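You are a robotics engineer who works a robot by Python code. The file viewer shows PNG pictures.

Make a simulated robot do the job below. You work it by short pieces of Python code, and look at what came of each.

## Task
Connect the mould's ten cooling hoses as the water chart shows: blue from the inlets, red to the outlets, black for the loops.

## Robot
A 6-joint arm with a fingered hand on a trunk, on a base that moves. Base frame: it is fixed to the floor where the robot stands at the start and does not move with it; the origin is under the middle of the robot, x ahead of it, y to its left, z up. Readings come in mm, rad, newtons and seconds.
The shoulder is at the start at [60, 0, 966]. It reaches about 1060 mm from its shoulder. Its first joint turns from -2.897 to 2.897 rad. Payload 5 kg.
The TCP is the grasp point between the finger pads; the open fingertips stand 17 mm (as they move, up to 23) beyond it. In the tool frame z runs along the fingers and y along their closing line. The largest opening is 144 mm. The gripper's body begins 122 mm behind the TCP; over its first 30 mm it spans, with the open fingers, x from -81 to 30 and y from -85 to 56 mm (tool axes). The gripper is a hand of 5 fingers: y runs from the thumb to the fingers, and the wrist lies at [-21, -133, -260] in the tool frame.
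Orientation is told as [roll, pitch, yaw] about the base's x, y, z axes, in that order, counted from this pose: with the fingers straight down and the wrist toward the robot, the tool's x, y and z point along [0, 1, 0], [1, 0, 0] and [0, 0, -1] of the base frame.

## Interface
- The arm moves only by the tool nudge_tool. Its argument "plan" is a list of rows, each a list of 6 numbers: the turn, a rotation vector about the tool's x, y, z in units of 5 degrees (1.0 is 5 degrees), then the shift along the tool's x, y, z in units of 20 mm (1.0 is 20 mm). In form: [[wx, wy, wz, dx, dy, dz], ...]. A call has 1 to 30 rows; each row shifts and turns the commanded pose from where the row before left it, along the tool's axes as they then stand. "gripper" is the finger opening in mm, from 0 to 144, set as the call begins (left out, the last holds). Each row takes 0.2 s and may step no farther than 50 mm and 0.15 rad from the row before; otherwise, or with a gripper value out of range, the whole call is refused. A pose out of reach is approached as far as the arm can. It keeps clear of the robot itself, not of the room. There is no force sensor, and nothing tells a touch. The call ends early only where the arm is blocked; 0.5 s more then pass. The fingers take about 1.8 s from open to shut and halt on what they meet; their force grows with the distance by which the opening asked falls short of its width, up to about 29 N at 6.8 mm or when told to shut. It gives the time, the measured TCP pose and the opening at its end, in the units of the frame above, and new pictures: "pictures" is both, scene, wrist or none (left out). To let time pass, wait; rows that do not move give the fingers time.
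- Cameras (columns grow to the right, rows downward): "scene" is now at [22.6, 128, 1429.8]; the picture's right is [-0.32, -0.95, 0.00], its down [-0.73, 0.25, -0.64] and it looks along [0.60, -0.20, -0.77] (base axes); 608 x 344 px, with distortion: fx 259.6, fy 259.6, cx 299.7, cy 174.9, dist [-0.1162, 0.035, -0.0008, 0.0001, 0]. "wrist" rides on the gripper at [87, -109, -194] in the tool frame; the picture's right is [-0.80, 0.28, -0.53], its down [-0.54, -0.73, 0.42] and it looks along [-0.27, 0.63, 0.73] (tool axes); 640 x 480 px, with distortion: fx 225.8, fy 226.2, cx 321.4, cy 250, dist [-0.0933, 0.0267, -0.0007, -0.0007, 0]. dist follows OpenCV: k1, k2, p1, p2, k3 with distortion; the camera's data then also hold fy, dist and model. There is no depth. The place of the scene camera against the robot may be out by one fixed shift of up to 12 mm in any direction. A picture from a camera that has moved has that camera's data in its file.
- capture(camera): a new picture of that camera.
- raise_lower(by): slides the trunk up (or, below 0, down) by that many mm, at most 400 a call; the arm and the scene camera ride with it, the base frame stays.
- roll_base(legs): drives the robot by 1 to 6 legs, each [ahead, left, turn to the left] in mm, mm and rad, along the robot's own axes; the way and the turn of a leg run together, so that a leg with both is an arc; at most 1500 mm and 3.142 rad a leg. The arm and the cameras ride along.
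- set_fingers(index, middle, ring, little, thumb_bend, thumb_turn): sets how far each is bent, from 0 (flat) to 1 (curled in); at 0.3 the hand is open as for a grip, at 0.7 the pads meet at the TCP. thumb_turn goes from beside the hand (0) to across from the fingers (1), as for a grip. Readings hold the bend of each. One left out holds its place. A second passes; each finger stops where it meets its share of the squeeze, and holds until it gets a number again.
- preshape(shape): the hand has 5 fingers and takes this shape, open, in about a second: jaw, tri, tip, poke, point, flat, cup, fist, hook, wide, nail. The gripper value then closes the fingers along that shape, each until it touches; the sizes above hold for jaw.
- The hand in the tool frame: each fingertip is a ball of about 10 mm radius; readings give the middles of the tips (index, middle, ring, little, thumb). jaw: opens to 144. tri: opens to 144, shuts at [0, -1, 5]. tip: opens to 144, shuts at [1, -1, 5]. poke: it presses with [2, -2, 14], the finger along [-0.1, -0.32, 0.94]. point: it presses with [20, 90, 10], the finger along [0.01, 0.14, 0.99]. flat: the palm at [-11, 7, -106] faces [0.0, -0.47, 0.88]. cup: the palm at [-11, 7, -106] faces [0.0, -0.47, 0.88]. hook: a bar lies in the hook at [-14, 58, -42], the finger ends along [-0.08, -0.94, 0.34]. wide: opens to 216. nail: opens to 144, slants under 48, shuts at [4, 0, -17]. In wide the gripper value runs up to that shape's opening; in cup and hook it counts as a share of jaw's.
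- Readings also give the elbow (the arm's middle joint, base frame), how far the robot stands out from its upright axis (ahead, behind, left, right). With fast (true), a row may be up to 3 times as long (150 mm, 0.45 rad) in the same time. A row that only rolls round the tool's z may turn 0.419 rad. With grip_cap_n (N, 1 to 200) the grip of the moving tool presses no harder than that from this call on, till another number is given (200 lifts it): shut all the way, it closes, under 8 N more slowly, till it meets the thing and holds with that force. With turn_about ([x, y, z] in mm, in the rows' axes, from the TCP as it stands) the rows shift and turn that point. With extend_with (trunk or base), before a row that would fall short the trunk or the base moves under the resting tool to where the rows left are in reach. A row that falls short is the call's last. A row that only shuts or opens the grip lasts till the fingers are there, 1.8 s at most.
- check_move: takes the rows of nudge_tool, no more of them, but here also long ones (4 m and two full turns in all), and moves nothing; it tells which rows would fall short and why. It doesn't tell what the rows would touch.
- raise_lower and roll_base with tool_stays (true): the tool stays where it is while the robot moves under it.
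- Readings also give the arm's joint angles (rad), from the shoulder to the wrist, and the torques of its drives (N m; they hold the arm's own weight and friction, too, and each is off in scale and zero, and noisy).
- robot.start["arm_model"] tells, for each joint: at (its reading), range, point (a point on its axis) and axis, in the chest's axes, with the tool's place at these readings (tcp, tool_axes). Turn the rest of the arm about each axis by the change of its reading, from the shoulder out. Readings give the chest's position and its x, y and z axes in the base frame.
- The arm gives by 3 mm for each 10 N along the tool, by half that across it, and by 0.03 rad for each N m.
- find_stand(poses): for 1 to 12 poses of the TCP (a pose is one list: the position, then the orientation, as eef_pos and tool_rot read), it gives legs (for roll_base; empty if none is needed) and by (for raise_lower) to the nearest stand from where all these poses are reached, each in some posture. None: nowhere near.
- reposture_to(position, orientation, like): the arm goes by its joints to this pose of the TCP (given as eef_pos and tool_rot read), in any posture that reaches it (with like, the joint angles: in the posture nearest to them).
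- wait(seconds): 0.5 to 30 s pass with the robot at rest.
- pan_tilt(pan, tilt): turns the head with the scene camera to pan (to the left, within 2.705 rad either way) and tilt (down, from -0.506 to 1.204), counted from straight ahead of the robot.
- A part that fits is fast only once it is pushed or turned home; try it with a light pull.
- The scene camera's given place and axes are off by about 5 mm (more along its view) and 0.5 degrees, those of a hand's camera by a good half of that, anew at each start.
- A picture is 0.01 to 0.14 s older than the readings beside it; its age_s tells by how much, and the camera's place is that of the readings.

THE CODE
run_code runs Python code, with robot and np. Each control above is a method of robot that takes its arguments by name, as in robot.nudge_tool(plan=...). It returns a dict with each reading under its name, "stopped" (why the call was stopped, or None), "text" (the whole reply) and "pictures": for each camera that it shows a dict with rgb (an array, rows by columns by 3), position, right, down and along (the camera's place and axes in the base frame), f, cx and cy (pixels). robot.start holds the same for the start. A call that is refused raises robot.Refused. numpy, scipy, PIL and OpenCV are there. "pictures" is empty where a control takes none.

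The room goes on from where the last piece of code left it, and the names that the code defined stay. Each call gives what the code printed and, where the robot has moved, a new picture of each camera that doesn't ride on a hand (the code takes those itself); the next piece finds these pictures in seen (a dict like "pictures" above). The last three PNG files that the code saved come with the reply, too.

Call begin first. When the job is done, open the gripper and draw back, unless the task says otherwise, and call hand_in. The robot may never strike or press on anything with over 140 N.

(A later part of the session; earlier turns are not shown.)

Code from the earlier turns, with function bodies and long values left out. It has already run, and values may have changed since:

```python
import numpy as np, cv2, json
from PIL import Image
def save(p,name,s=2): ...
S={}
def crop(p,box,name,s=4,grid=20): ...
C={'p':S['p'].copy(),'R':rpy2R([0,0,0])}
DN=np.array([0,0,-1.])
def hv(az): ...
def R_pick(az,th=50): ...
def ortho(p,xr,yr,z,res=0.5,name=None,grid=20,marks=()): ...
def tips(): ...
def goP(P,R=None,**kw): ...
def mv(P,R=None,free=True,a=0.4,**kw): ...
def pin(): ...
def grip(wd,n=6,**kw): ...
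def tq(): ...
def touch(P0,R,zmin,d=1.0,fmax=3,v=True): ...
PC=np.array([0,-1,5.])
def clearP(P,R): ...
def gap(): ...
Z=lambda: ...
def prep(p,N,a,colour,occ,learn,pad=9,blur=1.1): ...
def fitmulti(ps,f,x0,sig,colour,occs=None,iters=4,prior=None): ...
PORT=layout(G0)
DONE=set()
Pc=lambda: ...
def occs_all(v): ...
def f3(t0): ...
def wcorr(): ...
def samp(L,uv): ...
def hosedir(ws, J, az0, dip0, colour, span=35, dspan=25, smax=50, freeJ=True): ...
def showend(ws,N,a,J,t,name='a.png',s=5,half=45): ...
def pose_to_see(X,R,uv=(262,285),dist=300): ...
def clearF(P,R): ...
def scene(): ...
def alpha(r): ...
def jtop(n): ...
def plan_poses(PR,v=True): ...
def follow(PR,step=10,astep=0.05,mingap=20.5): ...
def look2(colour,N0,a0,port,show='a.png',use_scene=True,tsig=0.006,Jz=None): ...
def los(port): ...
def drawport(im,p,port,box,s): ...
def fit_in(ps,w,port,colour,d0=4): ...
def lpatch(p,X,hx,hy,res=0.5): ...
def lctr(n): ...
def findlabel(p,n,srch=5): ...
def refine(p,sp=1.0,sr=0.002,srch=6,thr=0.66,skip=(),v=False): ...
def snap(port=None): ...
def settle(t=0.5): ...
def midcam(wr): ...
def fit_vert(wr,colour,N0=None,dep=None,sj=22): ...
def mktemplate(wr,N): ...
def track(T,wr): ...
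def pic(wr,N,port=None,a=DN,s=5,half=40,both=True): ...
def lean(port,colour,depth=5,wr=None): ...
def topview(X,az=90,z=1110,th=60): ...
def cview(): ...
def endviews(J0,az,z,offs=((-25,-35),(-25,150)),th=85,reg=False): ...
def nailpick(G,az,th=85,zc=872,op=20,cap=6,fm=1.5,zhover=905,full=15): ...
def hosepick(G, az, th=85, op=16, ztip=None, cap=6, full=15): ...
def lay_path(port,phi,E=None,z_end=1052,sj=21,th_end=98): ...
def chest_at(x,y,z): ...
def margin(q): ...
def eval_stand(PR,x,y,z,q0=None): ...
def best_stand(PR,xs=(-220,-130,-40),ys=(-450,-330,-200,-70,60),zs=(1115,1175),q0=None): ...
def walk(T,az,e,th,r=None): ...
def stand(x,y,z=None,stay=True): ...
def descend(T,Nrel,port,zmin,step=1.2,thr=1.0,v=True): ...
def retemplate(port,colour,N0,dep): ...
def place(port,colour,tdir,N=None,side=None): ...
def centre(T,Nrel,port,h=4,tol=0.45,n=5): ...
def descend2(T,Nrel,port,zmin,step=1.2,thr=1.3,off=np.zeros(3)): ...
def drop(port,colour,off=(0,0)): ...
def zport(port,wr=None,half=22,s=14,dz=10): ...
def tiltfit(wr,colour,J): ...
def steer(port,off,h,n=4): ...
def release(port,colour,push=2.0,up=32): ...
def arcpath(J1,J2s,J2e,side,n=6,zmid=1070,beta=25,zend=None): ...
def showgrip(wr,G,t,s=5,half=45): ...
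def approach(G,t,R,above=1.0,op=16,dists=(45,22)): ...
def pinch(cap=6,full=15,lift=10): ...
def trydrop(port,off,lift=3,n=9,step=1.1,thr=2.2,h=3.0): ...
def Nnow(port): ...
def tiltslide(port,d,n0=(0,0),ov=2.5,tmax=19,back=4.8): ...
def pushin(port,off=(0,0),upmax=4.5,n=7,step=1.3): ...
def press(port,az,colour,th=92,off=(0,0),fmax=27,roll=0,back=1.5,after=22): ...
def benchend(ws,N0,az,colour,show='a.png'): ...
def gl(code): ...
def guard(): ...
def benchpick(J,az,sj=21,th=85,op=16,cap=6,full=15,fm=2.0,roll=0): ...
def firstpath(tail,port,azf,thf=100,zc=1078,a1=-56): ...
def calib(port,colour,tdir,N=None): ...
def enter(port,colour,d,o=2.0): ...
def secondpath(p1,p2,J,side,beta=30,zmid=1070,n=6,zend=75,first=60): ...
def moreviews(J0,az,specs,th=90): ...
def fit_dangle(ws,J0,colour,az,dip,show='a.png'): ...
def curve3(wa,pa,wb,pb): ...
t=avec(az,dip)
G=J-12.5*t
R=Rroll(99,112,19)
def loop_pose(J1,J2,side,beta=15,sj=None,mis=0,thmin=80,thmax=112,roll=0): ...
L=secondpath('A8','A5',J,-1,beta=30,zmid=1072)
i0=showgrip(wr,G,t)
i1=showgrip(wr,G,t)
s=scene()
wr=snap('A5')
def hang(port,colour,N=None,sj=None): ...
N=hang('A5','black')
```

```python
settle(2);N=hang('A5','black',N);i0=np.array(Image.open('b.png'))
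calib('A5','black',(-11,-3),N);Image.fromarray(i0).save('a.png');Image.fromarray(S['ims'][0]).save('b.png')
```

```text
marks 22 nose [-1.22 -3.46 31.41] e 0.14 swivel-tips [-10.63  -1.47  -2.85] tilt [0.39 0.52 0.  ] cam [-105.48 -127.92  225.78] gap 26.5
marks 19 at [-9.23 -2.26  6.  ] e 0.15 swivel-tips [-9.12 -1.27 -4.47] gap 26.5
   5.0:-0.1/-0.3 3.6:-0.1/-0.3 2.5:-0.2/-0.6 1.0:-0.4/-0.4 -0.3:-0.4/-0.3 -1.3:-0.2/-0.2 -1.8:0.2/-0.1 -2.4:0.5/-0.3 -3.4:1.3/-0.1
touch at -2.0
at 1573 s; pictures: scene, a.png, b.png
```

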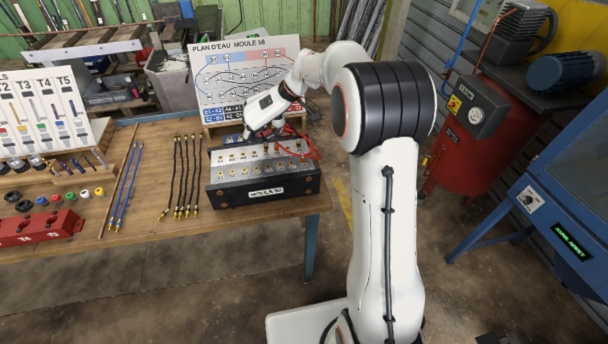

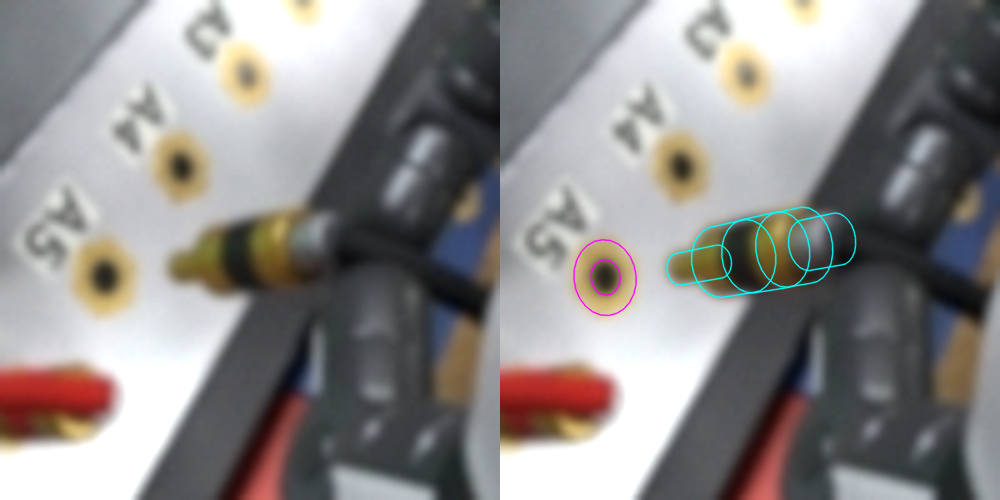

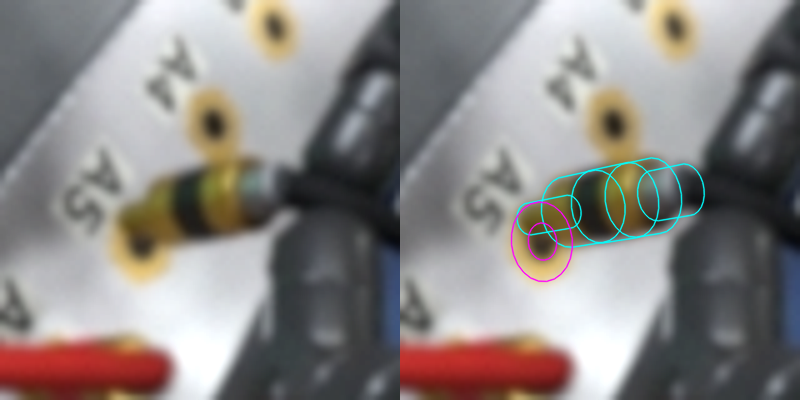

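```python
dep=enter('A5','black',(0.8,0.6))
```

```text
steer [-10.86  -3.77   3.82] 0
steer [0.7  1.11 3.46] 3
   2.0:0.5/-0.2 0.9:0.5/-0.1 -0.3:0.5/-0.0 -0.6:0.7/-0.3 -1.2:1.1/-0.2 -2.1:1.8/-0.1 -3.0:2.7/-0.1
A5 first depth 0.8 xy [0.95 1.29]
tilted [ 16.82  12.55 -10.  ] gap 23.9
back [ 0.85  0.88 -4.8 ] 2.1/-0.4 depth 2.7 gap 23.9
at 1599 s; pictures: scene, b.png, a.png
```

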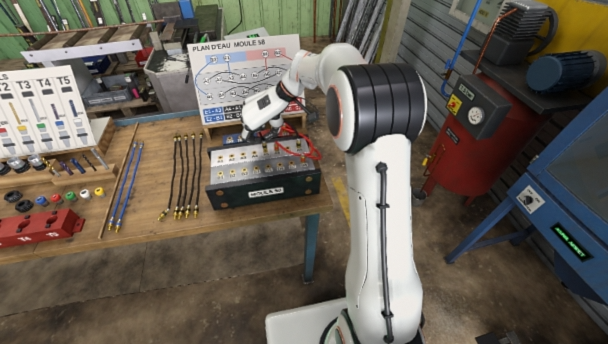

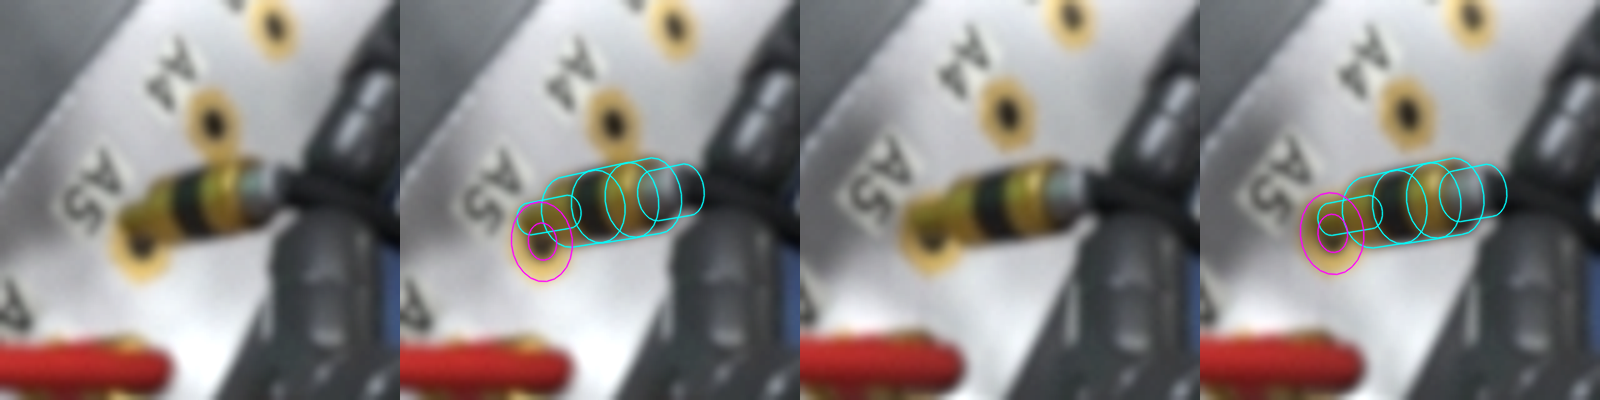

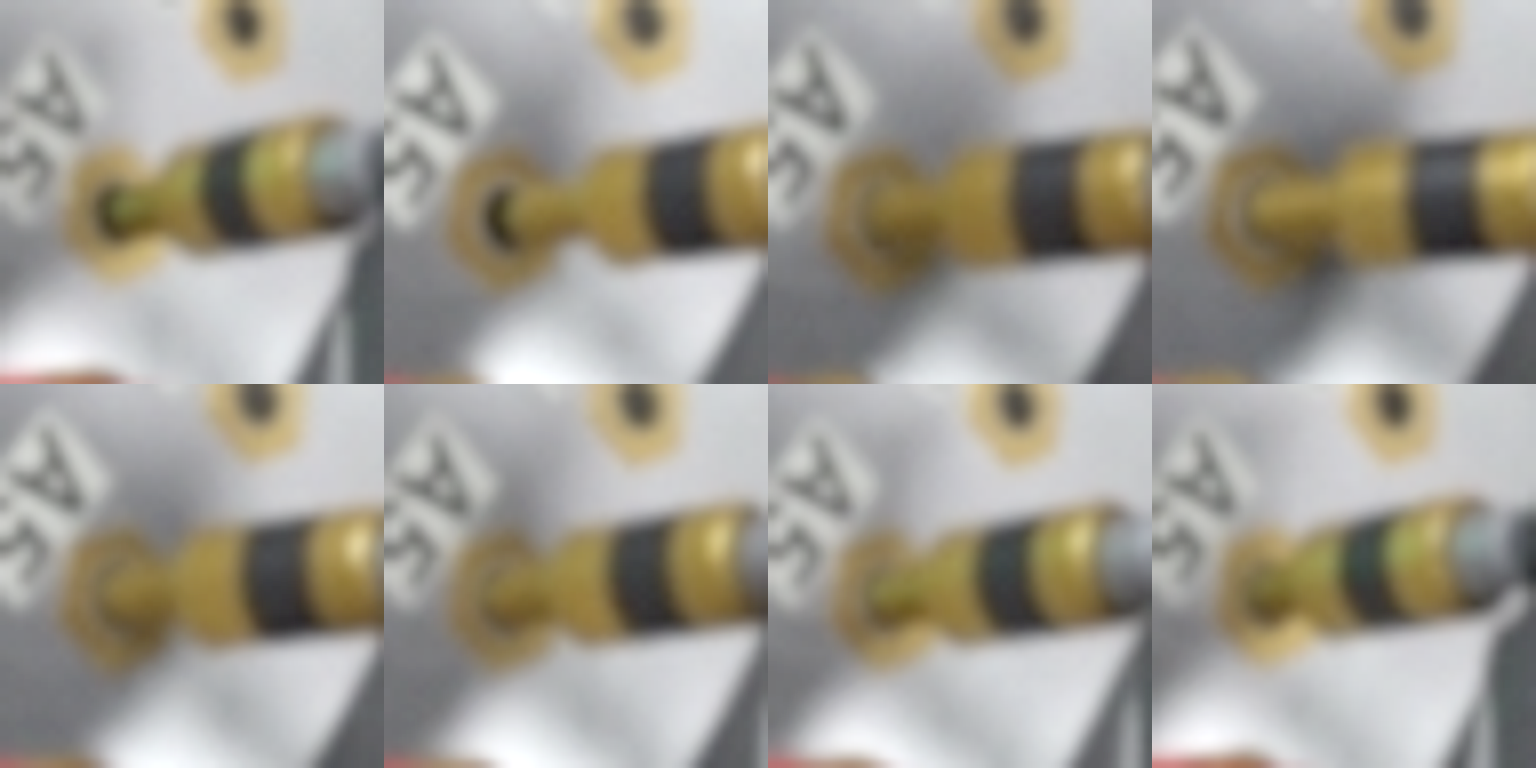

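```python
def depthfit(wr,port,colour,d0):
    def f(x):
        u=PORT[port]-wr['position'];e=np.array([-u[1],u[0],0]);e/=np.linalg.norm(e);a=DN+x[1]*e;a/=np.linalg.norm(a);return PORT[port]+a*x[0],a
    x,e=fitmulti([wr],f,[d0,0],[.6,.02],colour,[occs_all(wr)],iters=3);return x[0],x[1]*48,e
def deeppush(port,colour,n=14,step=1.3,fmax=9,dmax=8,upmax=14):
    settle();t0=tq();N,wr=Nnow(port);d=3.;ims=[];g0=gap()
    for k in range(n):
        e=np.clip(N[:2],-1.5,1.5)*0.4;goP(Pc()+[-e[0],-e[1],-step],quiet=True);F=f3(t0);N,wr=Nnow(port);d,ac,er=depthfit(wr,port,colour,d);m=midcam(wr)[0]-PORT[port]
        print('N',N,'depth %.1f ac %.1f e %.2f'%(d,ac,er),'tips',m,'F',np.round(F,1),'gap %.1f'%gap());ims.append(zport(port,wr,half=32,s=6,dz=26)[0])
        if F[2]>fmax or d>dmax or gap()<min(20.5,g0-1) or -N[2]-d>upmax or np.hypot(F[0],F[1])>6:break
    ims=[ims[i] for i in np.unique(np.linspace(0,len(ims)-1,4).astype(int))];Image.fromarray(np.hstack(ims)).save('a.png');return d
d_=deeppush('A5','black',n=8)
```

```text
N [ 0.81  0.81 -5.63] depth 1.6 ac -0.4 e 0.17 tips [11.1   3.15 45.93] F [-0.6  0.   0.8] gap 23.9
N [-0.24  0.65 -6.15] depth 2.8 ac -1.2 e 0.17 tips [ 9.91  2.98 45.28] F [-0.3  0.5  0.5] gap 23.9
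N [-0.01 -0.94 -6.96] depth 4.2 ac -0.1 e 0.17 tips [10.14  1.4  44.48] F [-0.3 -0.4  2.6] gap 23.9
N [ 0.27  0.11 -8.18] depth 3.9 ac -0.7 e 0.16 tips [10.27  2.45 43.56] F [-0.3  0.3  3.3] gap 24.0
N [-0.06  0.15 -8.71] depth 4.4 ac -1.0 e 0.17 tips [ 9.95  2.43 43.  ] F [-0.6 -0.2  3.9] gap 24.0
N [ 0.71 -0.12 -9.25] depth 4.5 ac -0.3 e 0.17 tips [10.64  2.24 42.45] F [0.1 0.3 4.2] gap 24.0
N [ -0.57  -0.12 -10.37] depth 5.6 ac -1.3 e 0.17 tips [ 9.43  2.19 41.35] F [-0.8 -0.3  5.2] gap 24.0
N [  0.76  -0.36 -12.36] depth 5.6 ac -0.3 e 0.17 tips [10.52  1.96 39.17] F [-0.4 -0.1  5.7] gap 24.0
at 1604 s; pictures: scene, a.png
```

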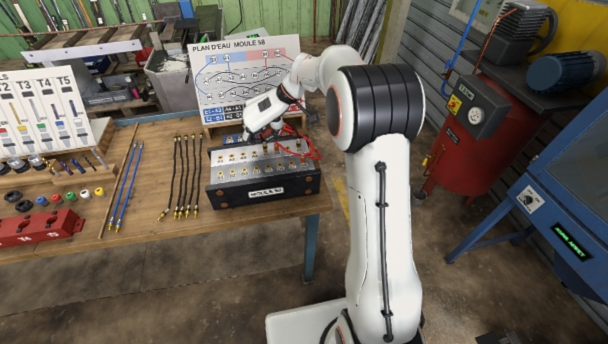

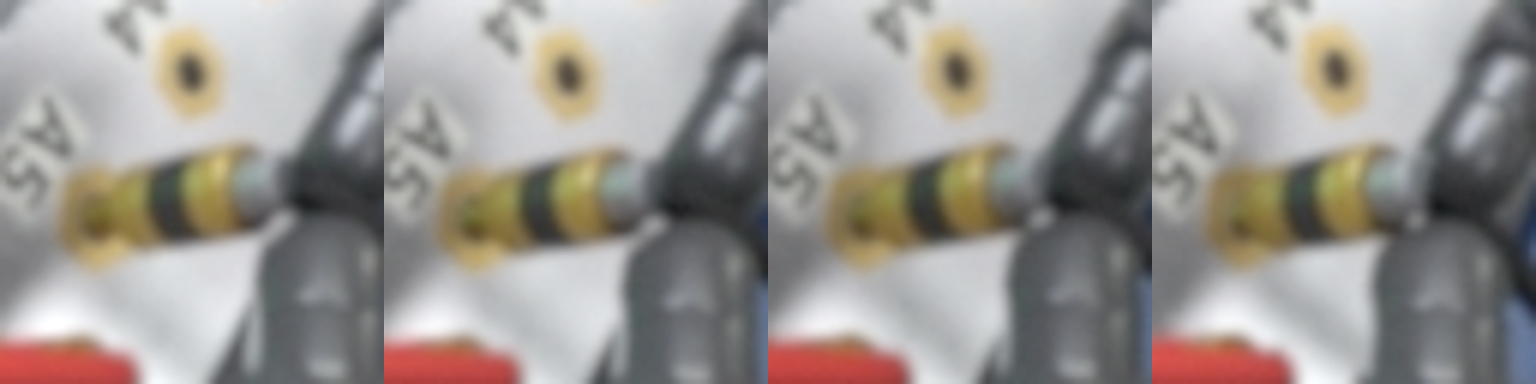

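```python
d_=deeppush('A5','black',n=6,fmax=6,dmax=8.5)
```

```text
N [  0.07  -0.28 -14.29] depth 8.0 ac -1.0 e 0.17 tips [ 9.84  2.06 37.27] F [ 0.3 -0.1 -1. ] gap 24.0
N [ -0.01   0.7  -14.98] depth 7.7 ac -1.9 e 0.17 tips [ 9.8   3.06 36.63] F [ 0.  -0.3  1. ] gap 24.0
N [ -0.     0.51 -15.67] depth 8.1 ac -1.9 e 0.18 tips [ 9.74  2.87 35.89] F [-0.2 -0.1  1.4] gap 24.0
N [ -0.09   0.42 -16.77] depth 8.2 ac -1.9 e 0.17 tips [10.06  2.19 34.79] F [ 0.2 -0.   1.6] gap 25.2
N [ -0.22  -0.39 -17.62] depth 8.7 ac -1.7 e 0.17 tips [ 9.92  1.54 34.07] F [ 0.3 -0.4  1.8] gap 25.2
at 1607 s; pictures: scene, a.png
```

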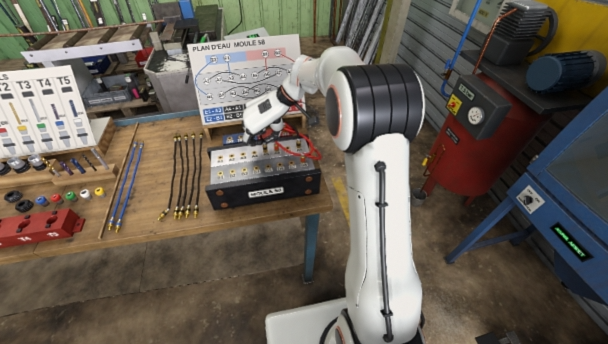

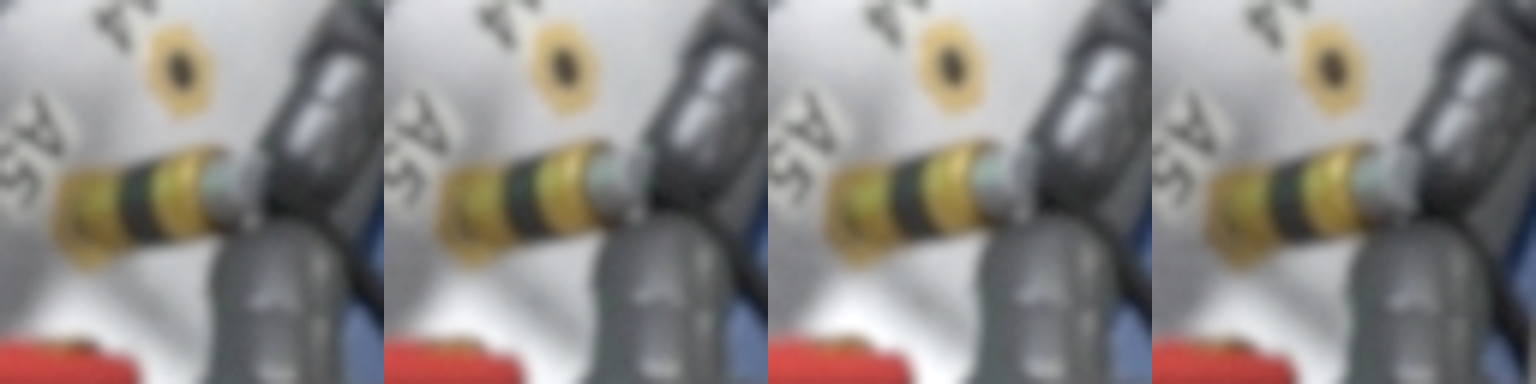

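```python
def release(port,colour,push=0,up=36,d0=6):
    if push: goP(Pc()+[0,0,-push],quiet=True,step=1);settle()
    ims=[zport(port,half=32,s=6,dz=26)[0]]
    grip(12,n=6);ims.append(zport(port,half=32,s=6,dz=26)[0]);grip(20,n=3);goP(Pc()+[0,0,5],step=2,quiet=True);grip(30,n=4);ims.append(zport(port,half=32,s=6,dz=26)[0])
    z=C['R'][:,2];goP(Pc()-z*12,step=3,quiet=True);goP(Pc()-z*(up-17),step=6,quiet=True);settle();wr=snap(port);ims.append(zport(port,wr,half=32,s=6,dz=26)[0])
    Image.fromarray(np.hstack(ims)).save('a.png');print('depth/ac/e',np.round(depthfit(wr,port,colour,d0),2));return lean(port,colour,depth=d0,wr=wr)[0]
top=release('A5','black',d0=8)
```

```text
depth/ac/e [ 7.89 -2.39  0.16]
lean: top at [-0.95  1.95 39.94] e 0.16
at 1617 s; pictures: scene, a.png
```

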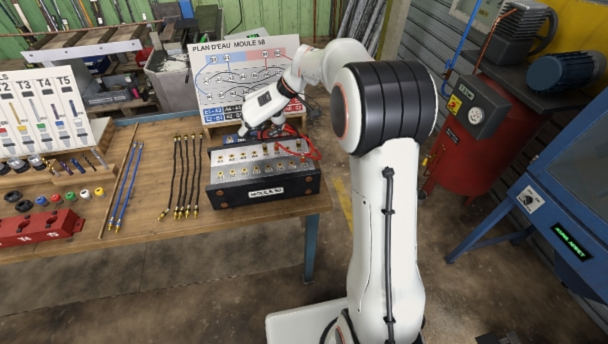

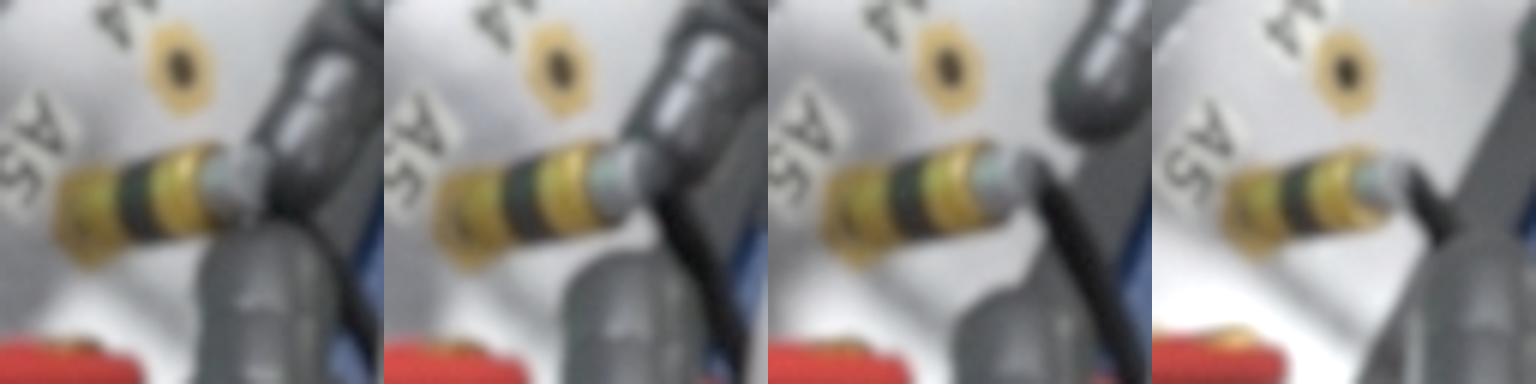

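```python
print(clearP(PORT['A5']+[0,0,42],R_pick(203,92)),clearP(PORT['A5']+[0,0,82],R_pick(203,100)));dep=press('A5',203,'black',off=top*0.8)
```

```text
((59.2, 'mould', 'thumb'), array([-0.01,  0.8 ,  1.05, -0.  ,  1.89, -2.68]), np.float64(0.0)) ((98.4, 'mould', 'thumb'), array([ 0.02,  0.66,  1.18,  0.1 ,  1.78, -2.72]), np.float64(0.0))
A5 press 57.6/-0 55.5/-0 54.0/0 52.8/2 53.4/6 52.8/7 52.9/8 52.1/10 50.7/12 49.4/14 45.9/11 45.6/14 45.4/19 45.6/20 44.6/24 44.2/27 45.1/30 F [ 1.4  -0.1  30.31] xy [0.78 0.62] gap 13.3
A5 depth 13.5 e 0.13
at 1638 s; pictures: scene, a.png
```

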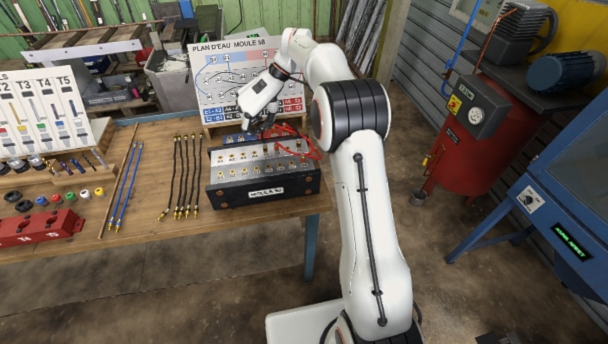

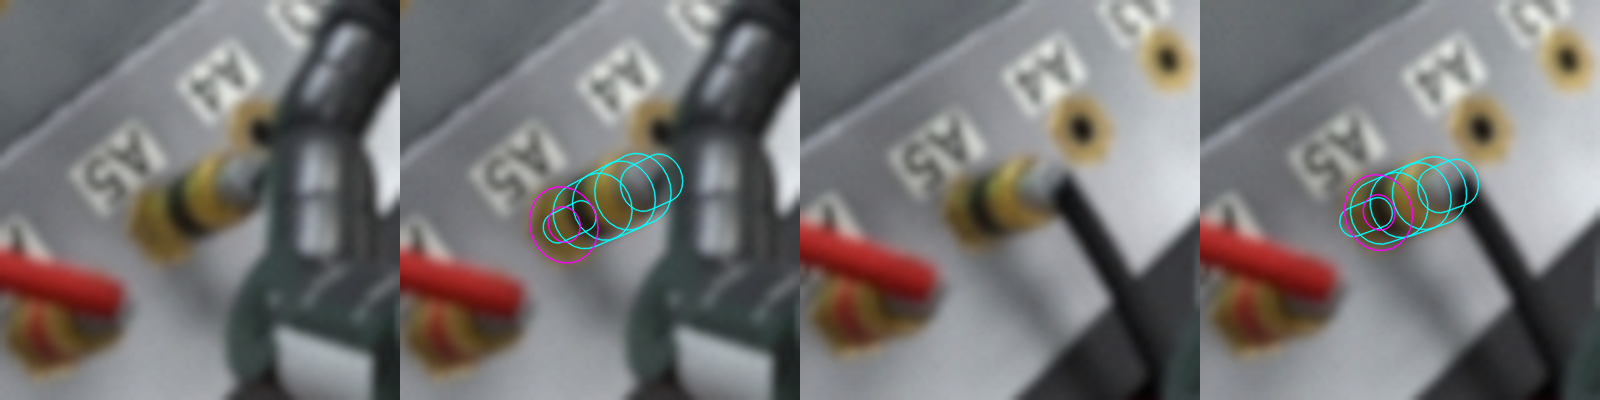

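```python
DONE.add('A5');mv(Pc()+[-30,0,70],R_pick(170,90),astep=0.1);mv(np.array([480,-330,1140.]),R_pick(100,85),astep=0.1);w=refine(cview());save(w,'b.png',1.5)
def gofar(y=30):
    mv(np.array([520,-200,1140.]),R_pick(45,85),astep=0.1);mv(np.array([560,-100,1120.]),R_pick(20,85),astep=0.1);stand(-40,-30,1112)
    mv(np.array([640,y+10,990.]),R_pick(0,85),astep=0.1);grip(16,n=4,grip_cap_n=15);w1=cview()
    P=np.array([650,max(y-40,-20),1000.]);R=R_pick(15,80);assert clearP(P,R)[0][0]>30;mv(P,R);w2=cview()
    Image.fromarray(np.hstack([ortho(w,(620,800),(-110,130),868,0.35) for w in (w1,w2)])).save('a.png');return [w1,w2]
ws=gofar()
```

```text
Traceback (most recent call last):
  File "code204", line 3, in gofar
    mv(np.array([520,-200,1140.]),R_pick(45,85),astep=0.1);mv(np.array([560,-100,1120.]),R_pick(20,85),astep=0.1);stand(-40,-30,1112)
                                                           ~~^^^^^^^^^^^^^^^^^^^^^^^^^^^^^^^^^^^^^^^^^^^^^^^^^^^^
  File "code20", line 6, in mv
    r=goP(P,R,**kw)
  File "code19", line 9, in goP
    return go(np.array(P,float)-R@PC,R,**kw)
  File "code10", line 8, in go
    if c.get('would fall short') and 'row' in str(c.get('would fall short')): raise RuntimeError('check: '+str(c['would fall short']))
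                                                                              ^^^^^^^^^^^^^^^^^^^^^^^^^^^^^^^^^^^^^^^^^^^^^^^^^^^^^^^^
RuntimeError: check: row 4, 5 (row 4: the arm is stretched; short by 13.0 mm and 0.052 rad; no clear posture reaches the last pose from here; it does with the base 200.0 mm ahead and 0.0 to the left; it does with the tool turned by [0.471, -0.227, 0.035] rad about the base axes; with extend_with the robot looks for a place from which the rows are in reach)
at 1645 s; pictures: scene, b.png
```

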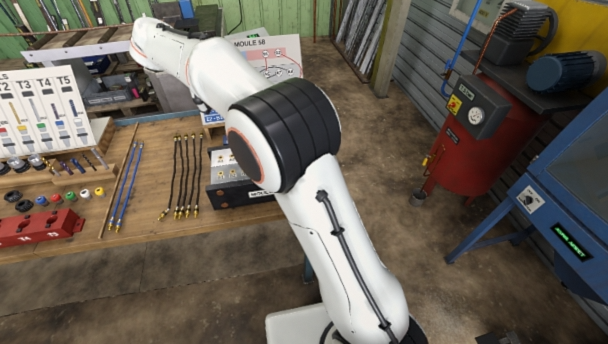

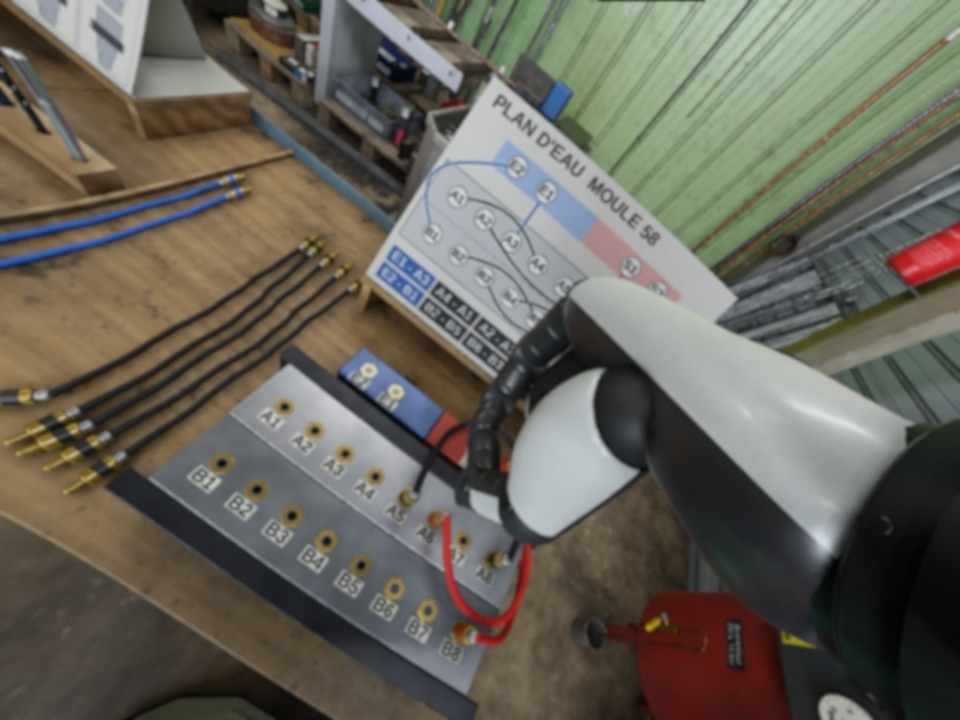

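```python
def farviews(y=30):
    mv(np.array([640,y+10,990.]),R_pick(0,85),astep=0.1);grip(16,n=4,grip_cap_n=15);w1=cview()
    P=np.array([650,max(y-40,-20),1000.]);R=R_pick(15,80);assert clearP(P,R)[0][0]>30;mv(P,R);w2=cview()
    Image.fromarray(np.hstack([ortho(w,(620,800),(-110,240 if y>100 else 130),868,0.35 if y<=100 else 0.45) for w in (w1,w2)])).save('a.png');return [w1,w2]
def gofar(y=30):
    mv(np.array([520,-220,1140.]),R_pick(30,85),astep=0.1);stand(-120,-170,1112);mv(np.array([590,-20,1100.]),R_pick(10,85),astep=0.1);stand(-40,-30,1112);return farviews(y)
ws=gofar()
```

```text
stand [-121.4, -167.9, -0.004] [-122.9, -167.0, 1113.2] [-0.09  0.1   1.76 -0.98  1.19  1.11]
stand [-43.9, -34.6, -0.002] [-41.6, -30.2, 1112.1] [-0.26  0.24  1.68 -1.13  1.51  1.46]
at 1664 s; pictures: scene, a.png
```

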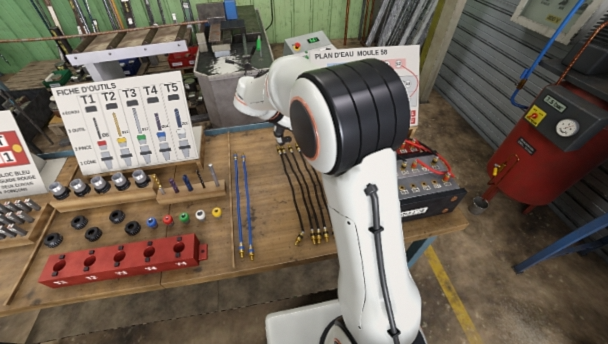

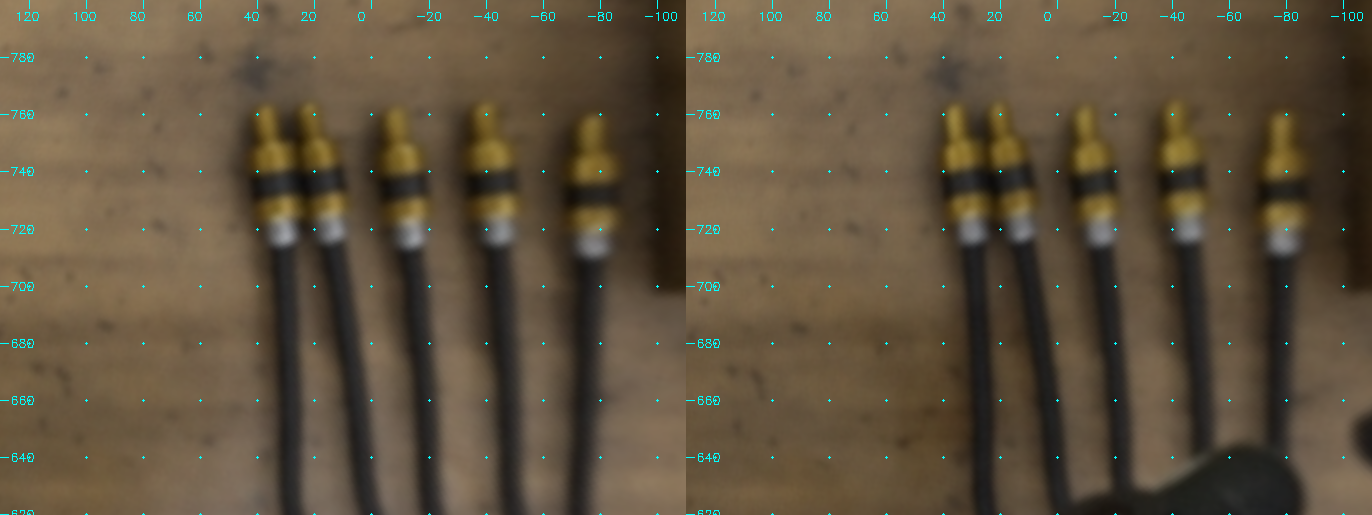

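```python
def sidle(X,az,dy,op=16,th=85):
    # X: where the index tip goes down; pinch there and carry sideways (to the thumb's side)
    R=R_pick(az,th);grip(op,n=3,grip_cap_n=15);ti=tips()[0]-PC;P=np.r_[X,0.]-R@ti*[1,1,0];zc=872
    mv(P+[0,0,zc+50],R,astep=0.08);mv(P+[0,0,zc+20],R);mv(P+[0,0,zc+12],R);L=touch(P+[0,0,zc+9],R,zc-3,fmax=2.0);i0=Z()
    grip(0,n=10,grip_cap_n=6);print('gap %.1f'%gap());z=Pc()[2];goP(Pc()+[0,0,3],step=2,quiet=True);goP(Pc()-dy*R[:,1]*[1,1,0],step=5,quiet=True);i1=Z();goP(Pc()+[0,0,-2],quiet=True);grip(op,n=5,grip_cap_n=15)
    mv(Pc()+[0,0,45],step=10);Image.fromarray(np.hstack([i0,i1])).save('b.png')
sidle((664,15),3,40);ws=farviews(55)
```

```text
880:881.0/-0.1N 879:880.0/-0.1N 878:878.6/0.4N 877:876.9/0.4N 876:876.3/2.8N
gap 20.6
at 1685 s; pictures: scene, b.png, a.png
```

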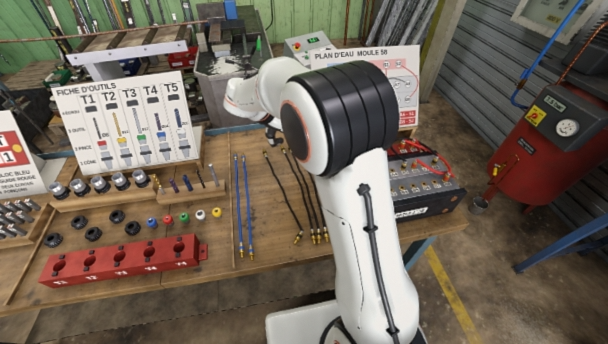

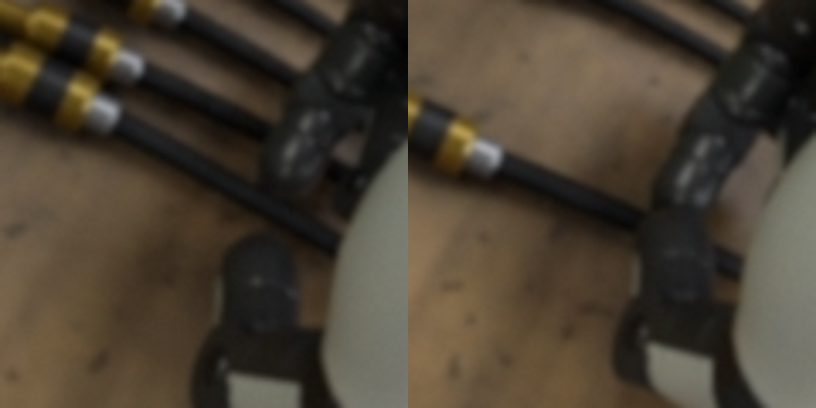

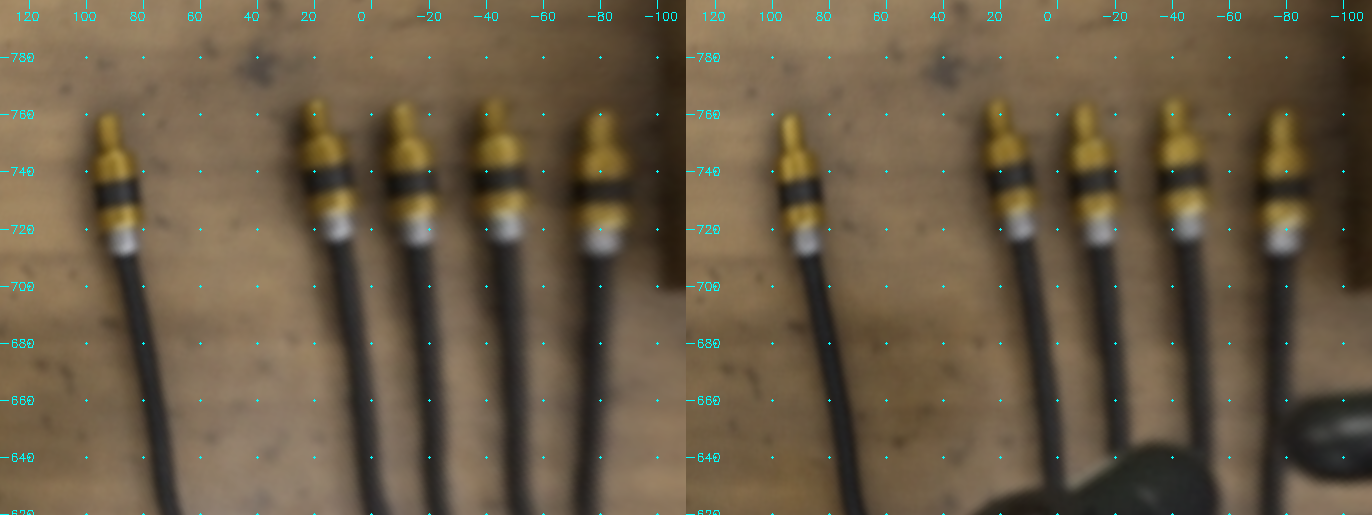

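```python
J,t,az=benchend(ws,(759,93),8,'black',show='b.png');S['sj']=16
tail=np.array([364,35,870.])
def firstpath(tail,port,azf,thf=100,zc=1078,a0=2,a1=-56):
    Pe=PORT[port]-S['sj']*hv(azf);Pe[2]=zc;dr=21-S['sj']
    PR=[walk(tail,a0,8,85,r=322+dr),walk(tail,a0-12,20,80,r=318+dr),walk(tail,-25,30,78,r=315+dr),walk(tail,-42,34,78,r=315+dr),walk(tail,a1,36,80,r=320+dr)]
    P0=PR[-1][0];PR+=[(P0+(Pe-P0)*u+[0,0,(zc-P0[2])*(min(1,2*u)-u)],R_pick(a1+(azf-a1)*min(1,1.5*u),80+(thf-80)*u)) for u in (0.33,0.66,1)];return PR
PR=firstpath(tail,'B7',-86,a0=8,a1=-60,thf=102);plan_poses(PR+[(PORT['B7']+[20,16,40],R_pick(-86,104)),(PORT['B7']+[0,0,42],R_pick(-86,92))])
```

```text
fit N [758.37  93.77 869.31] az 8.0 dip 1.3 e 0.10
N [758.53  93.84 869.5 ] az 8.3 e 0.10 J [711.04  86.89 869.5 ] hose az 11.4 dip -2.5 [-0.2   0.16 -0.03] sc 0.39
[685.  80. 916.] [-0.37  0.78  1.34 -1.11  1.43  1.74] 0.000 0.10 (72.5, 'bench', 'thumb') (np.float64(42.6), 'bench')
[667.  14. 980.] [-0.3   0.62  1.44 -1.13  1.51  1.84] 0.000 0.04 (82.1, 'wchart', 'idx') (np.float64(83.7), 'wstand')
[ 615.  -82. 1030.] [-0.17  0.51  1.5  -1.16  1.71  1.92] 0.000 0.05 (93.5, 'plateB', 'curled') (np.float64(86.7), 'manifold')
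[ 561. -143. 1049.] [-0.06  0.44  1.55 -1.16  1.86  1.98] 0.000 0.05 (96.7, 'mould', 'curled') (np.float64(67.1), 'plateB')
[ 495. -193. 1061.] [ 0.07  0.38  1.6  -1.14  2.01  2.02] 0.000 0.04 (107.5, 'plateB', 'thumb') (np.float64(77.1), 'mould')
[ 463. -259. 1072.] [ 0.27  0.43  1.49 -1.14  2.19  1.85] 0.000 0.07 (118.3, 'mould', 'thumb') (np.float64(88.3), 'mould')
[ 430. -326. 1078.] [ 0.48  0.51  1.35 -1.18  2.39  1.66] 0.000 0.08 (123.7, 'mould', 'thumb') (np.float64(94.0), 'mould')
[ 396. -394. 1078.] [ 0.64  0.6   1.22 -1.29  2.52  1.34] 0.000 0.12 (122.7, 'mould', 'thumb') (np.float64(93.9), 'mould')
[ 418. -394. 1011.] [ 0.63  0.72  1.2  -1.15  2.38  1.47] 0.000 0.05 (55.7, 'mould', 'thumb') (np.float64(27.2), 'mould')
[ 398. -410. 1013.] [ 0.61  0.59  1.39 -1.08  2.1   1.79] 0.000 0.11 (59.2, 'mould', 'thumb') (np.float64(29.3), 'mould')
25 None
at 1685 s; pictures: scene, b.png
```

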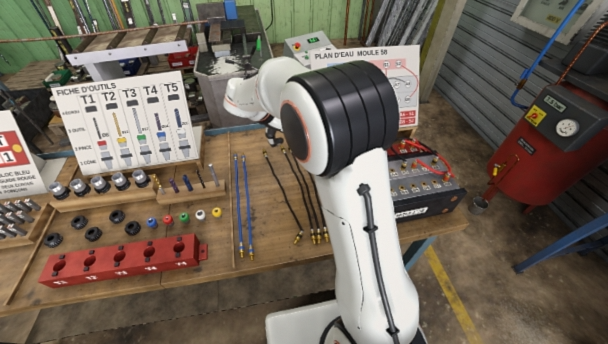

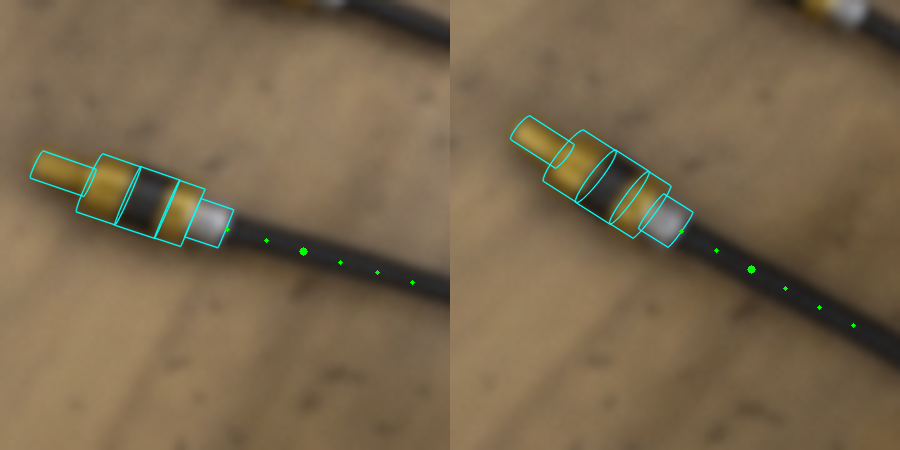

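```python
benchpick(J,az,sj=16);assert gap()>23
PR[5]=(np.array([485,-265,1074.]),PR[5][1]);PR[6]=(np.array([455,-340,1080.]),PR[6][1])
follow(PR[:5],step=12,astep=0.06);print(gap());follow(PR[5:],step=10,astep=0.05);settle(3);N=hang('B7','black');save(snap(),'c.png',1.5)
```

```text
876:875.0/0.5N 875:873.4/-0.1N 874:874.2/-0.0N 873:872.0/-0.2N 872:871.3/0.0N 871:871.3/-0.2N 870:870.2/2.1N
z 870.3 gap 24.9 25.7 -> 22.0
Traceback (most recent call last):
  File "code208", line 1, in <module>
    benchpick(J,az,sj=16);assert gap()>23
                                 ^^^^^^^^
AssertionError
at 1700 s; pictures: scene, a.png
```

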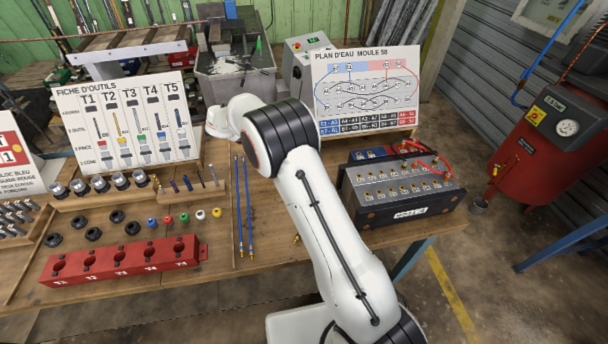

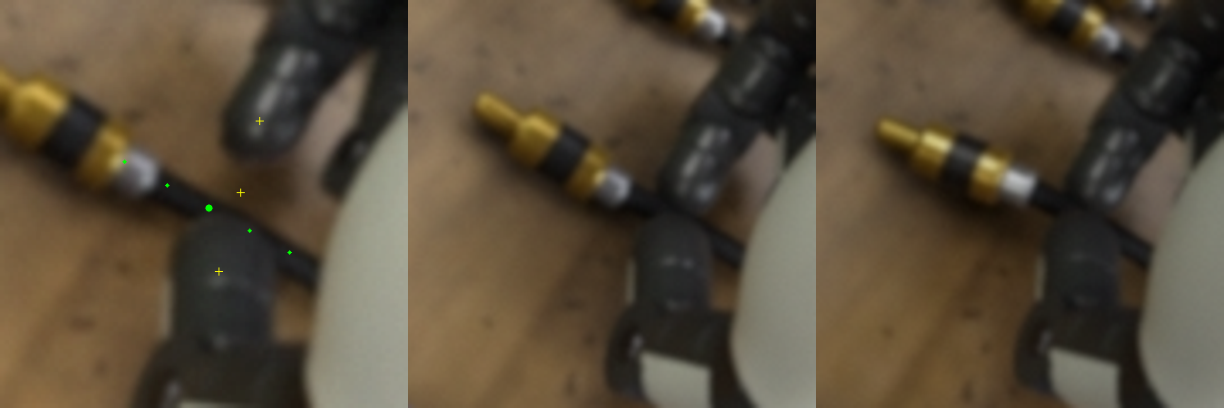

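```python
P_=Pc().copy();goP(np.r_[P_[:2],873],step=3,quiet=True);grip(16,n=5,grip_cap_n=15);L_=touch(np.r_[P_[:2],874],C['R'],867,fmax=2.5)
grip(0,n=12,grip_cap_n=6);print(gap(),tips()[[0,4]]);z0=pin()[2];goP(np.r_[P_[:2],z0+5],step=3,quiet=True);goP(np.r_[P_[:2],z0+11],step=4,quiet=True);print(gap())
grip(0,n=4,grip_cap_n=10);print(gap(),tips()[[0,4]]);settle(1.5);print(gap());Image.fromarray(Z()).save('a.png')
```

```text
873:872.7/-0.4N 872:871.0/0.3N 871:870.7/0.0N 870:871.4/2.7N
25.283393759541067 [[  5.   12.4 -16.1]
 [  3.5 -12.8 -17.5]]
25.283393759541067
23.335166594648516 [[  4.3  11.6 -16.4]
 [  3.3 -11.6 -18.7]]
23.335166594648516
at 1713 s; pictures: scene, a.png
```

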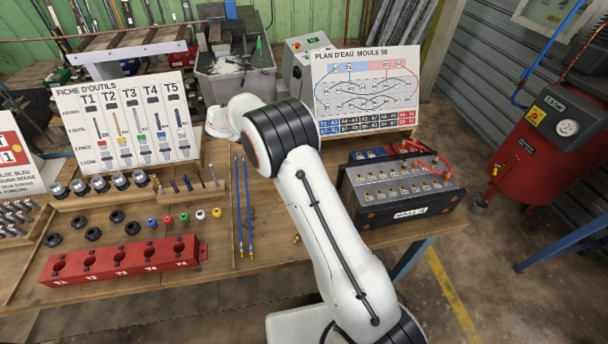

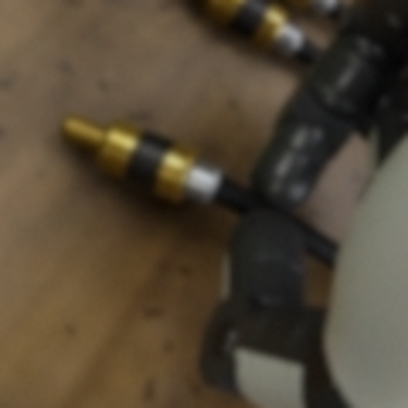

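```python
grip(0,n=3,grip_cap_n=12);print(gap())
PR[5]=(np.array([485,-265,1074.]),PR[5][1]);PR[6]=(np.array([455,-340,1080.]),PR[6][1])
follow(PR[:5],step=12,astep=0.06);print(gap());follow(PR[5:],step=10,astep=0.05);settle(3);N=hang('B7','black');save(snap(),'c.png',1.5)
```

```text
22.92967509582288
22.92967509582288
marks 11 nose [ 1.14 -3.22 55.57] e 0.17 swivel-tips [  1.24 -17.8   -2.91] tilt [-0.1   0.41  0.  ] cam [116.76 -93.9  261.89] gap 22.4
at 1736 s; pictures: scene, b.png, c.png
```

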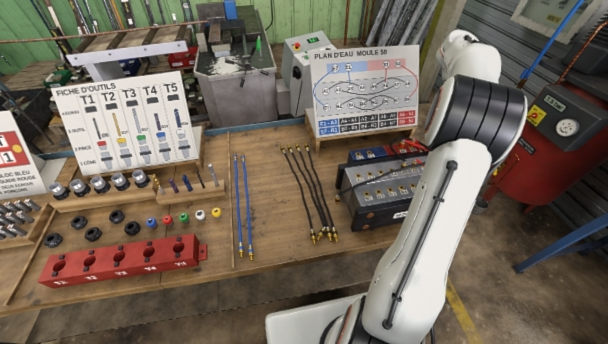

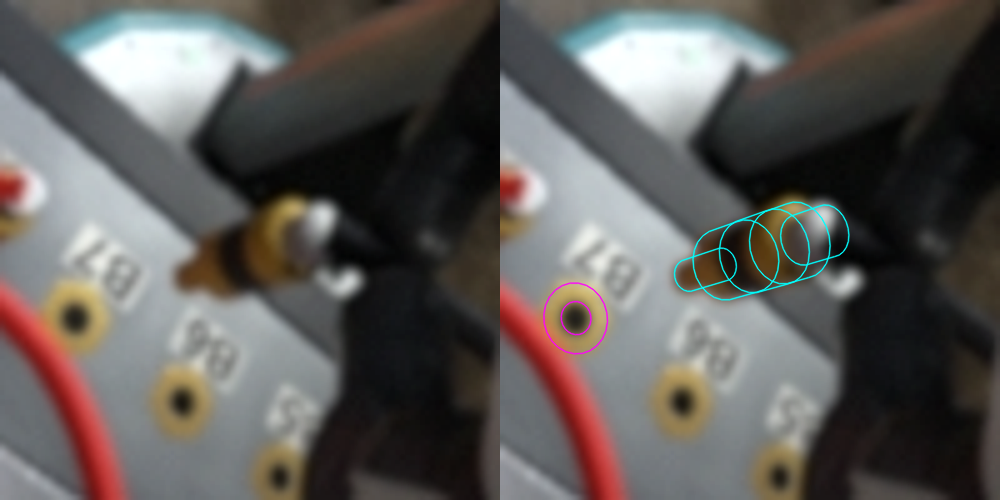

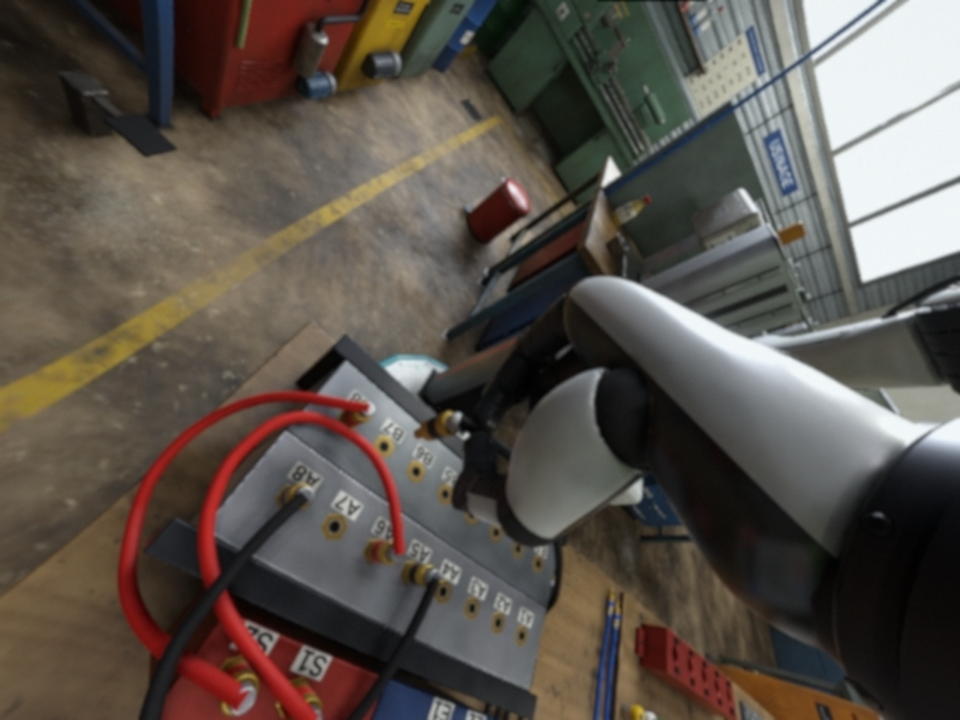

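```python
mv(Pc()+[0,0,-28],R_pick(-86,106),step=6,astep=0.03);settle(1.5);N=hang('B7','black')
calib('B7','black',(-10,6),N);dep=enter('B7','black',(-0.78,0.62))
```

```text
marks 7 nose [ 1.41 -2.36 25.88] e 0.19 swivel-tips [  1.21 -17.39  -4.15] tilt [-0.97  0.85  0.02] cam [ 117.4  -103.14  225.94] gap 22.4
marks 7 at [-9.9   7.89  6.8 ] e 0.16 swivel-tips [  1.17 -16.64  -4.56] gap 22.4
   5.4:-0.5/-0.3 4.4:-0.6/-0.3 3.5:-0.3/0.1 2.2:-0.2/-0.1 1.4:-0.2/0.3 0.7:0.6/0.0 -0.3:1.8/-0.2
touch at 1.8
steer [-10.28   8.05   4.16] 0
steer [-1.34  1.31  2.84] 3
   2.9:-0.8/0.6 1.1:-0.7/0.4 -0.0:-0.4/0.7 -1.7:-0.6/0.3 -2.8:-0.1/0.2 -3.7:-0.1/0.4 -5.1:0.5/-0.1 -6.1:0.9/0.2 -6.7:1.3/0.0
B7 first depth 5.1 xy [-1.64  1.36]
at 1769 s; pictures: scene, b.png
```

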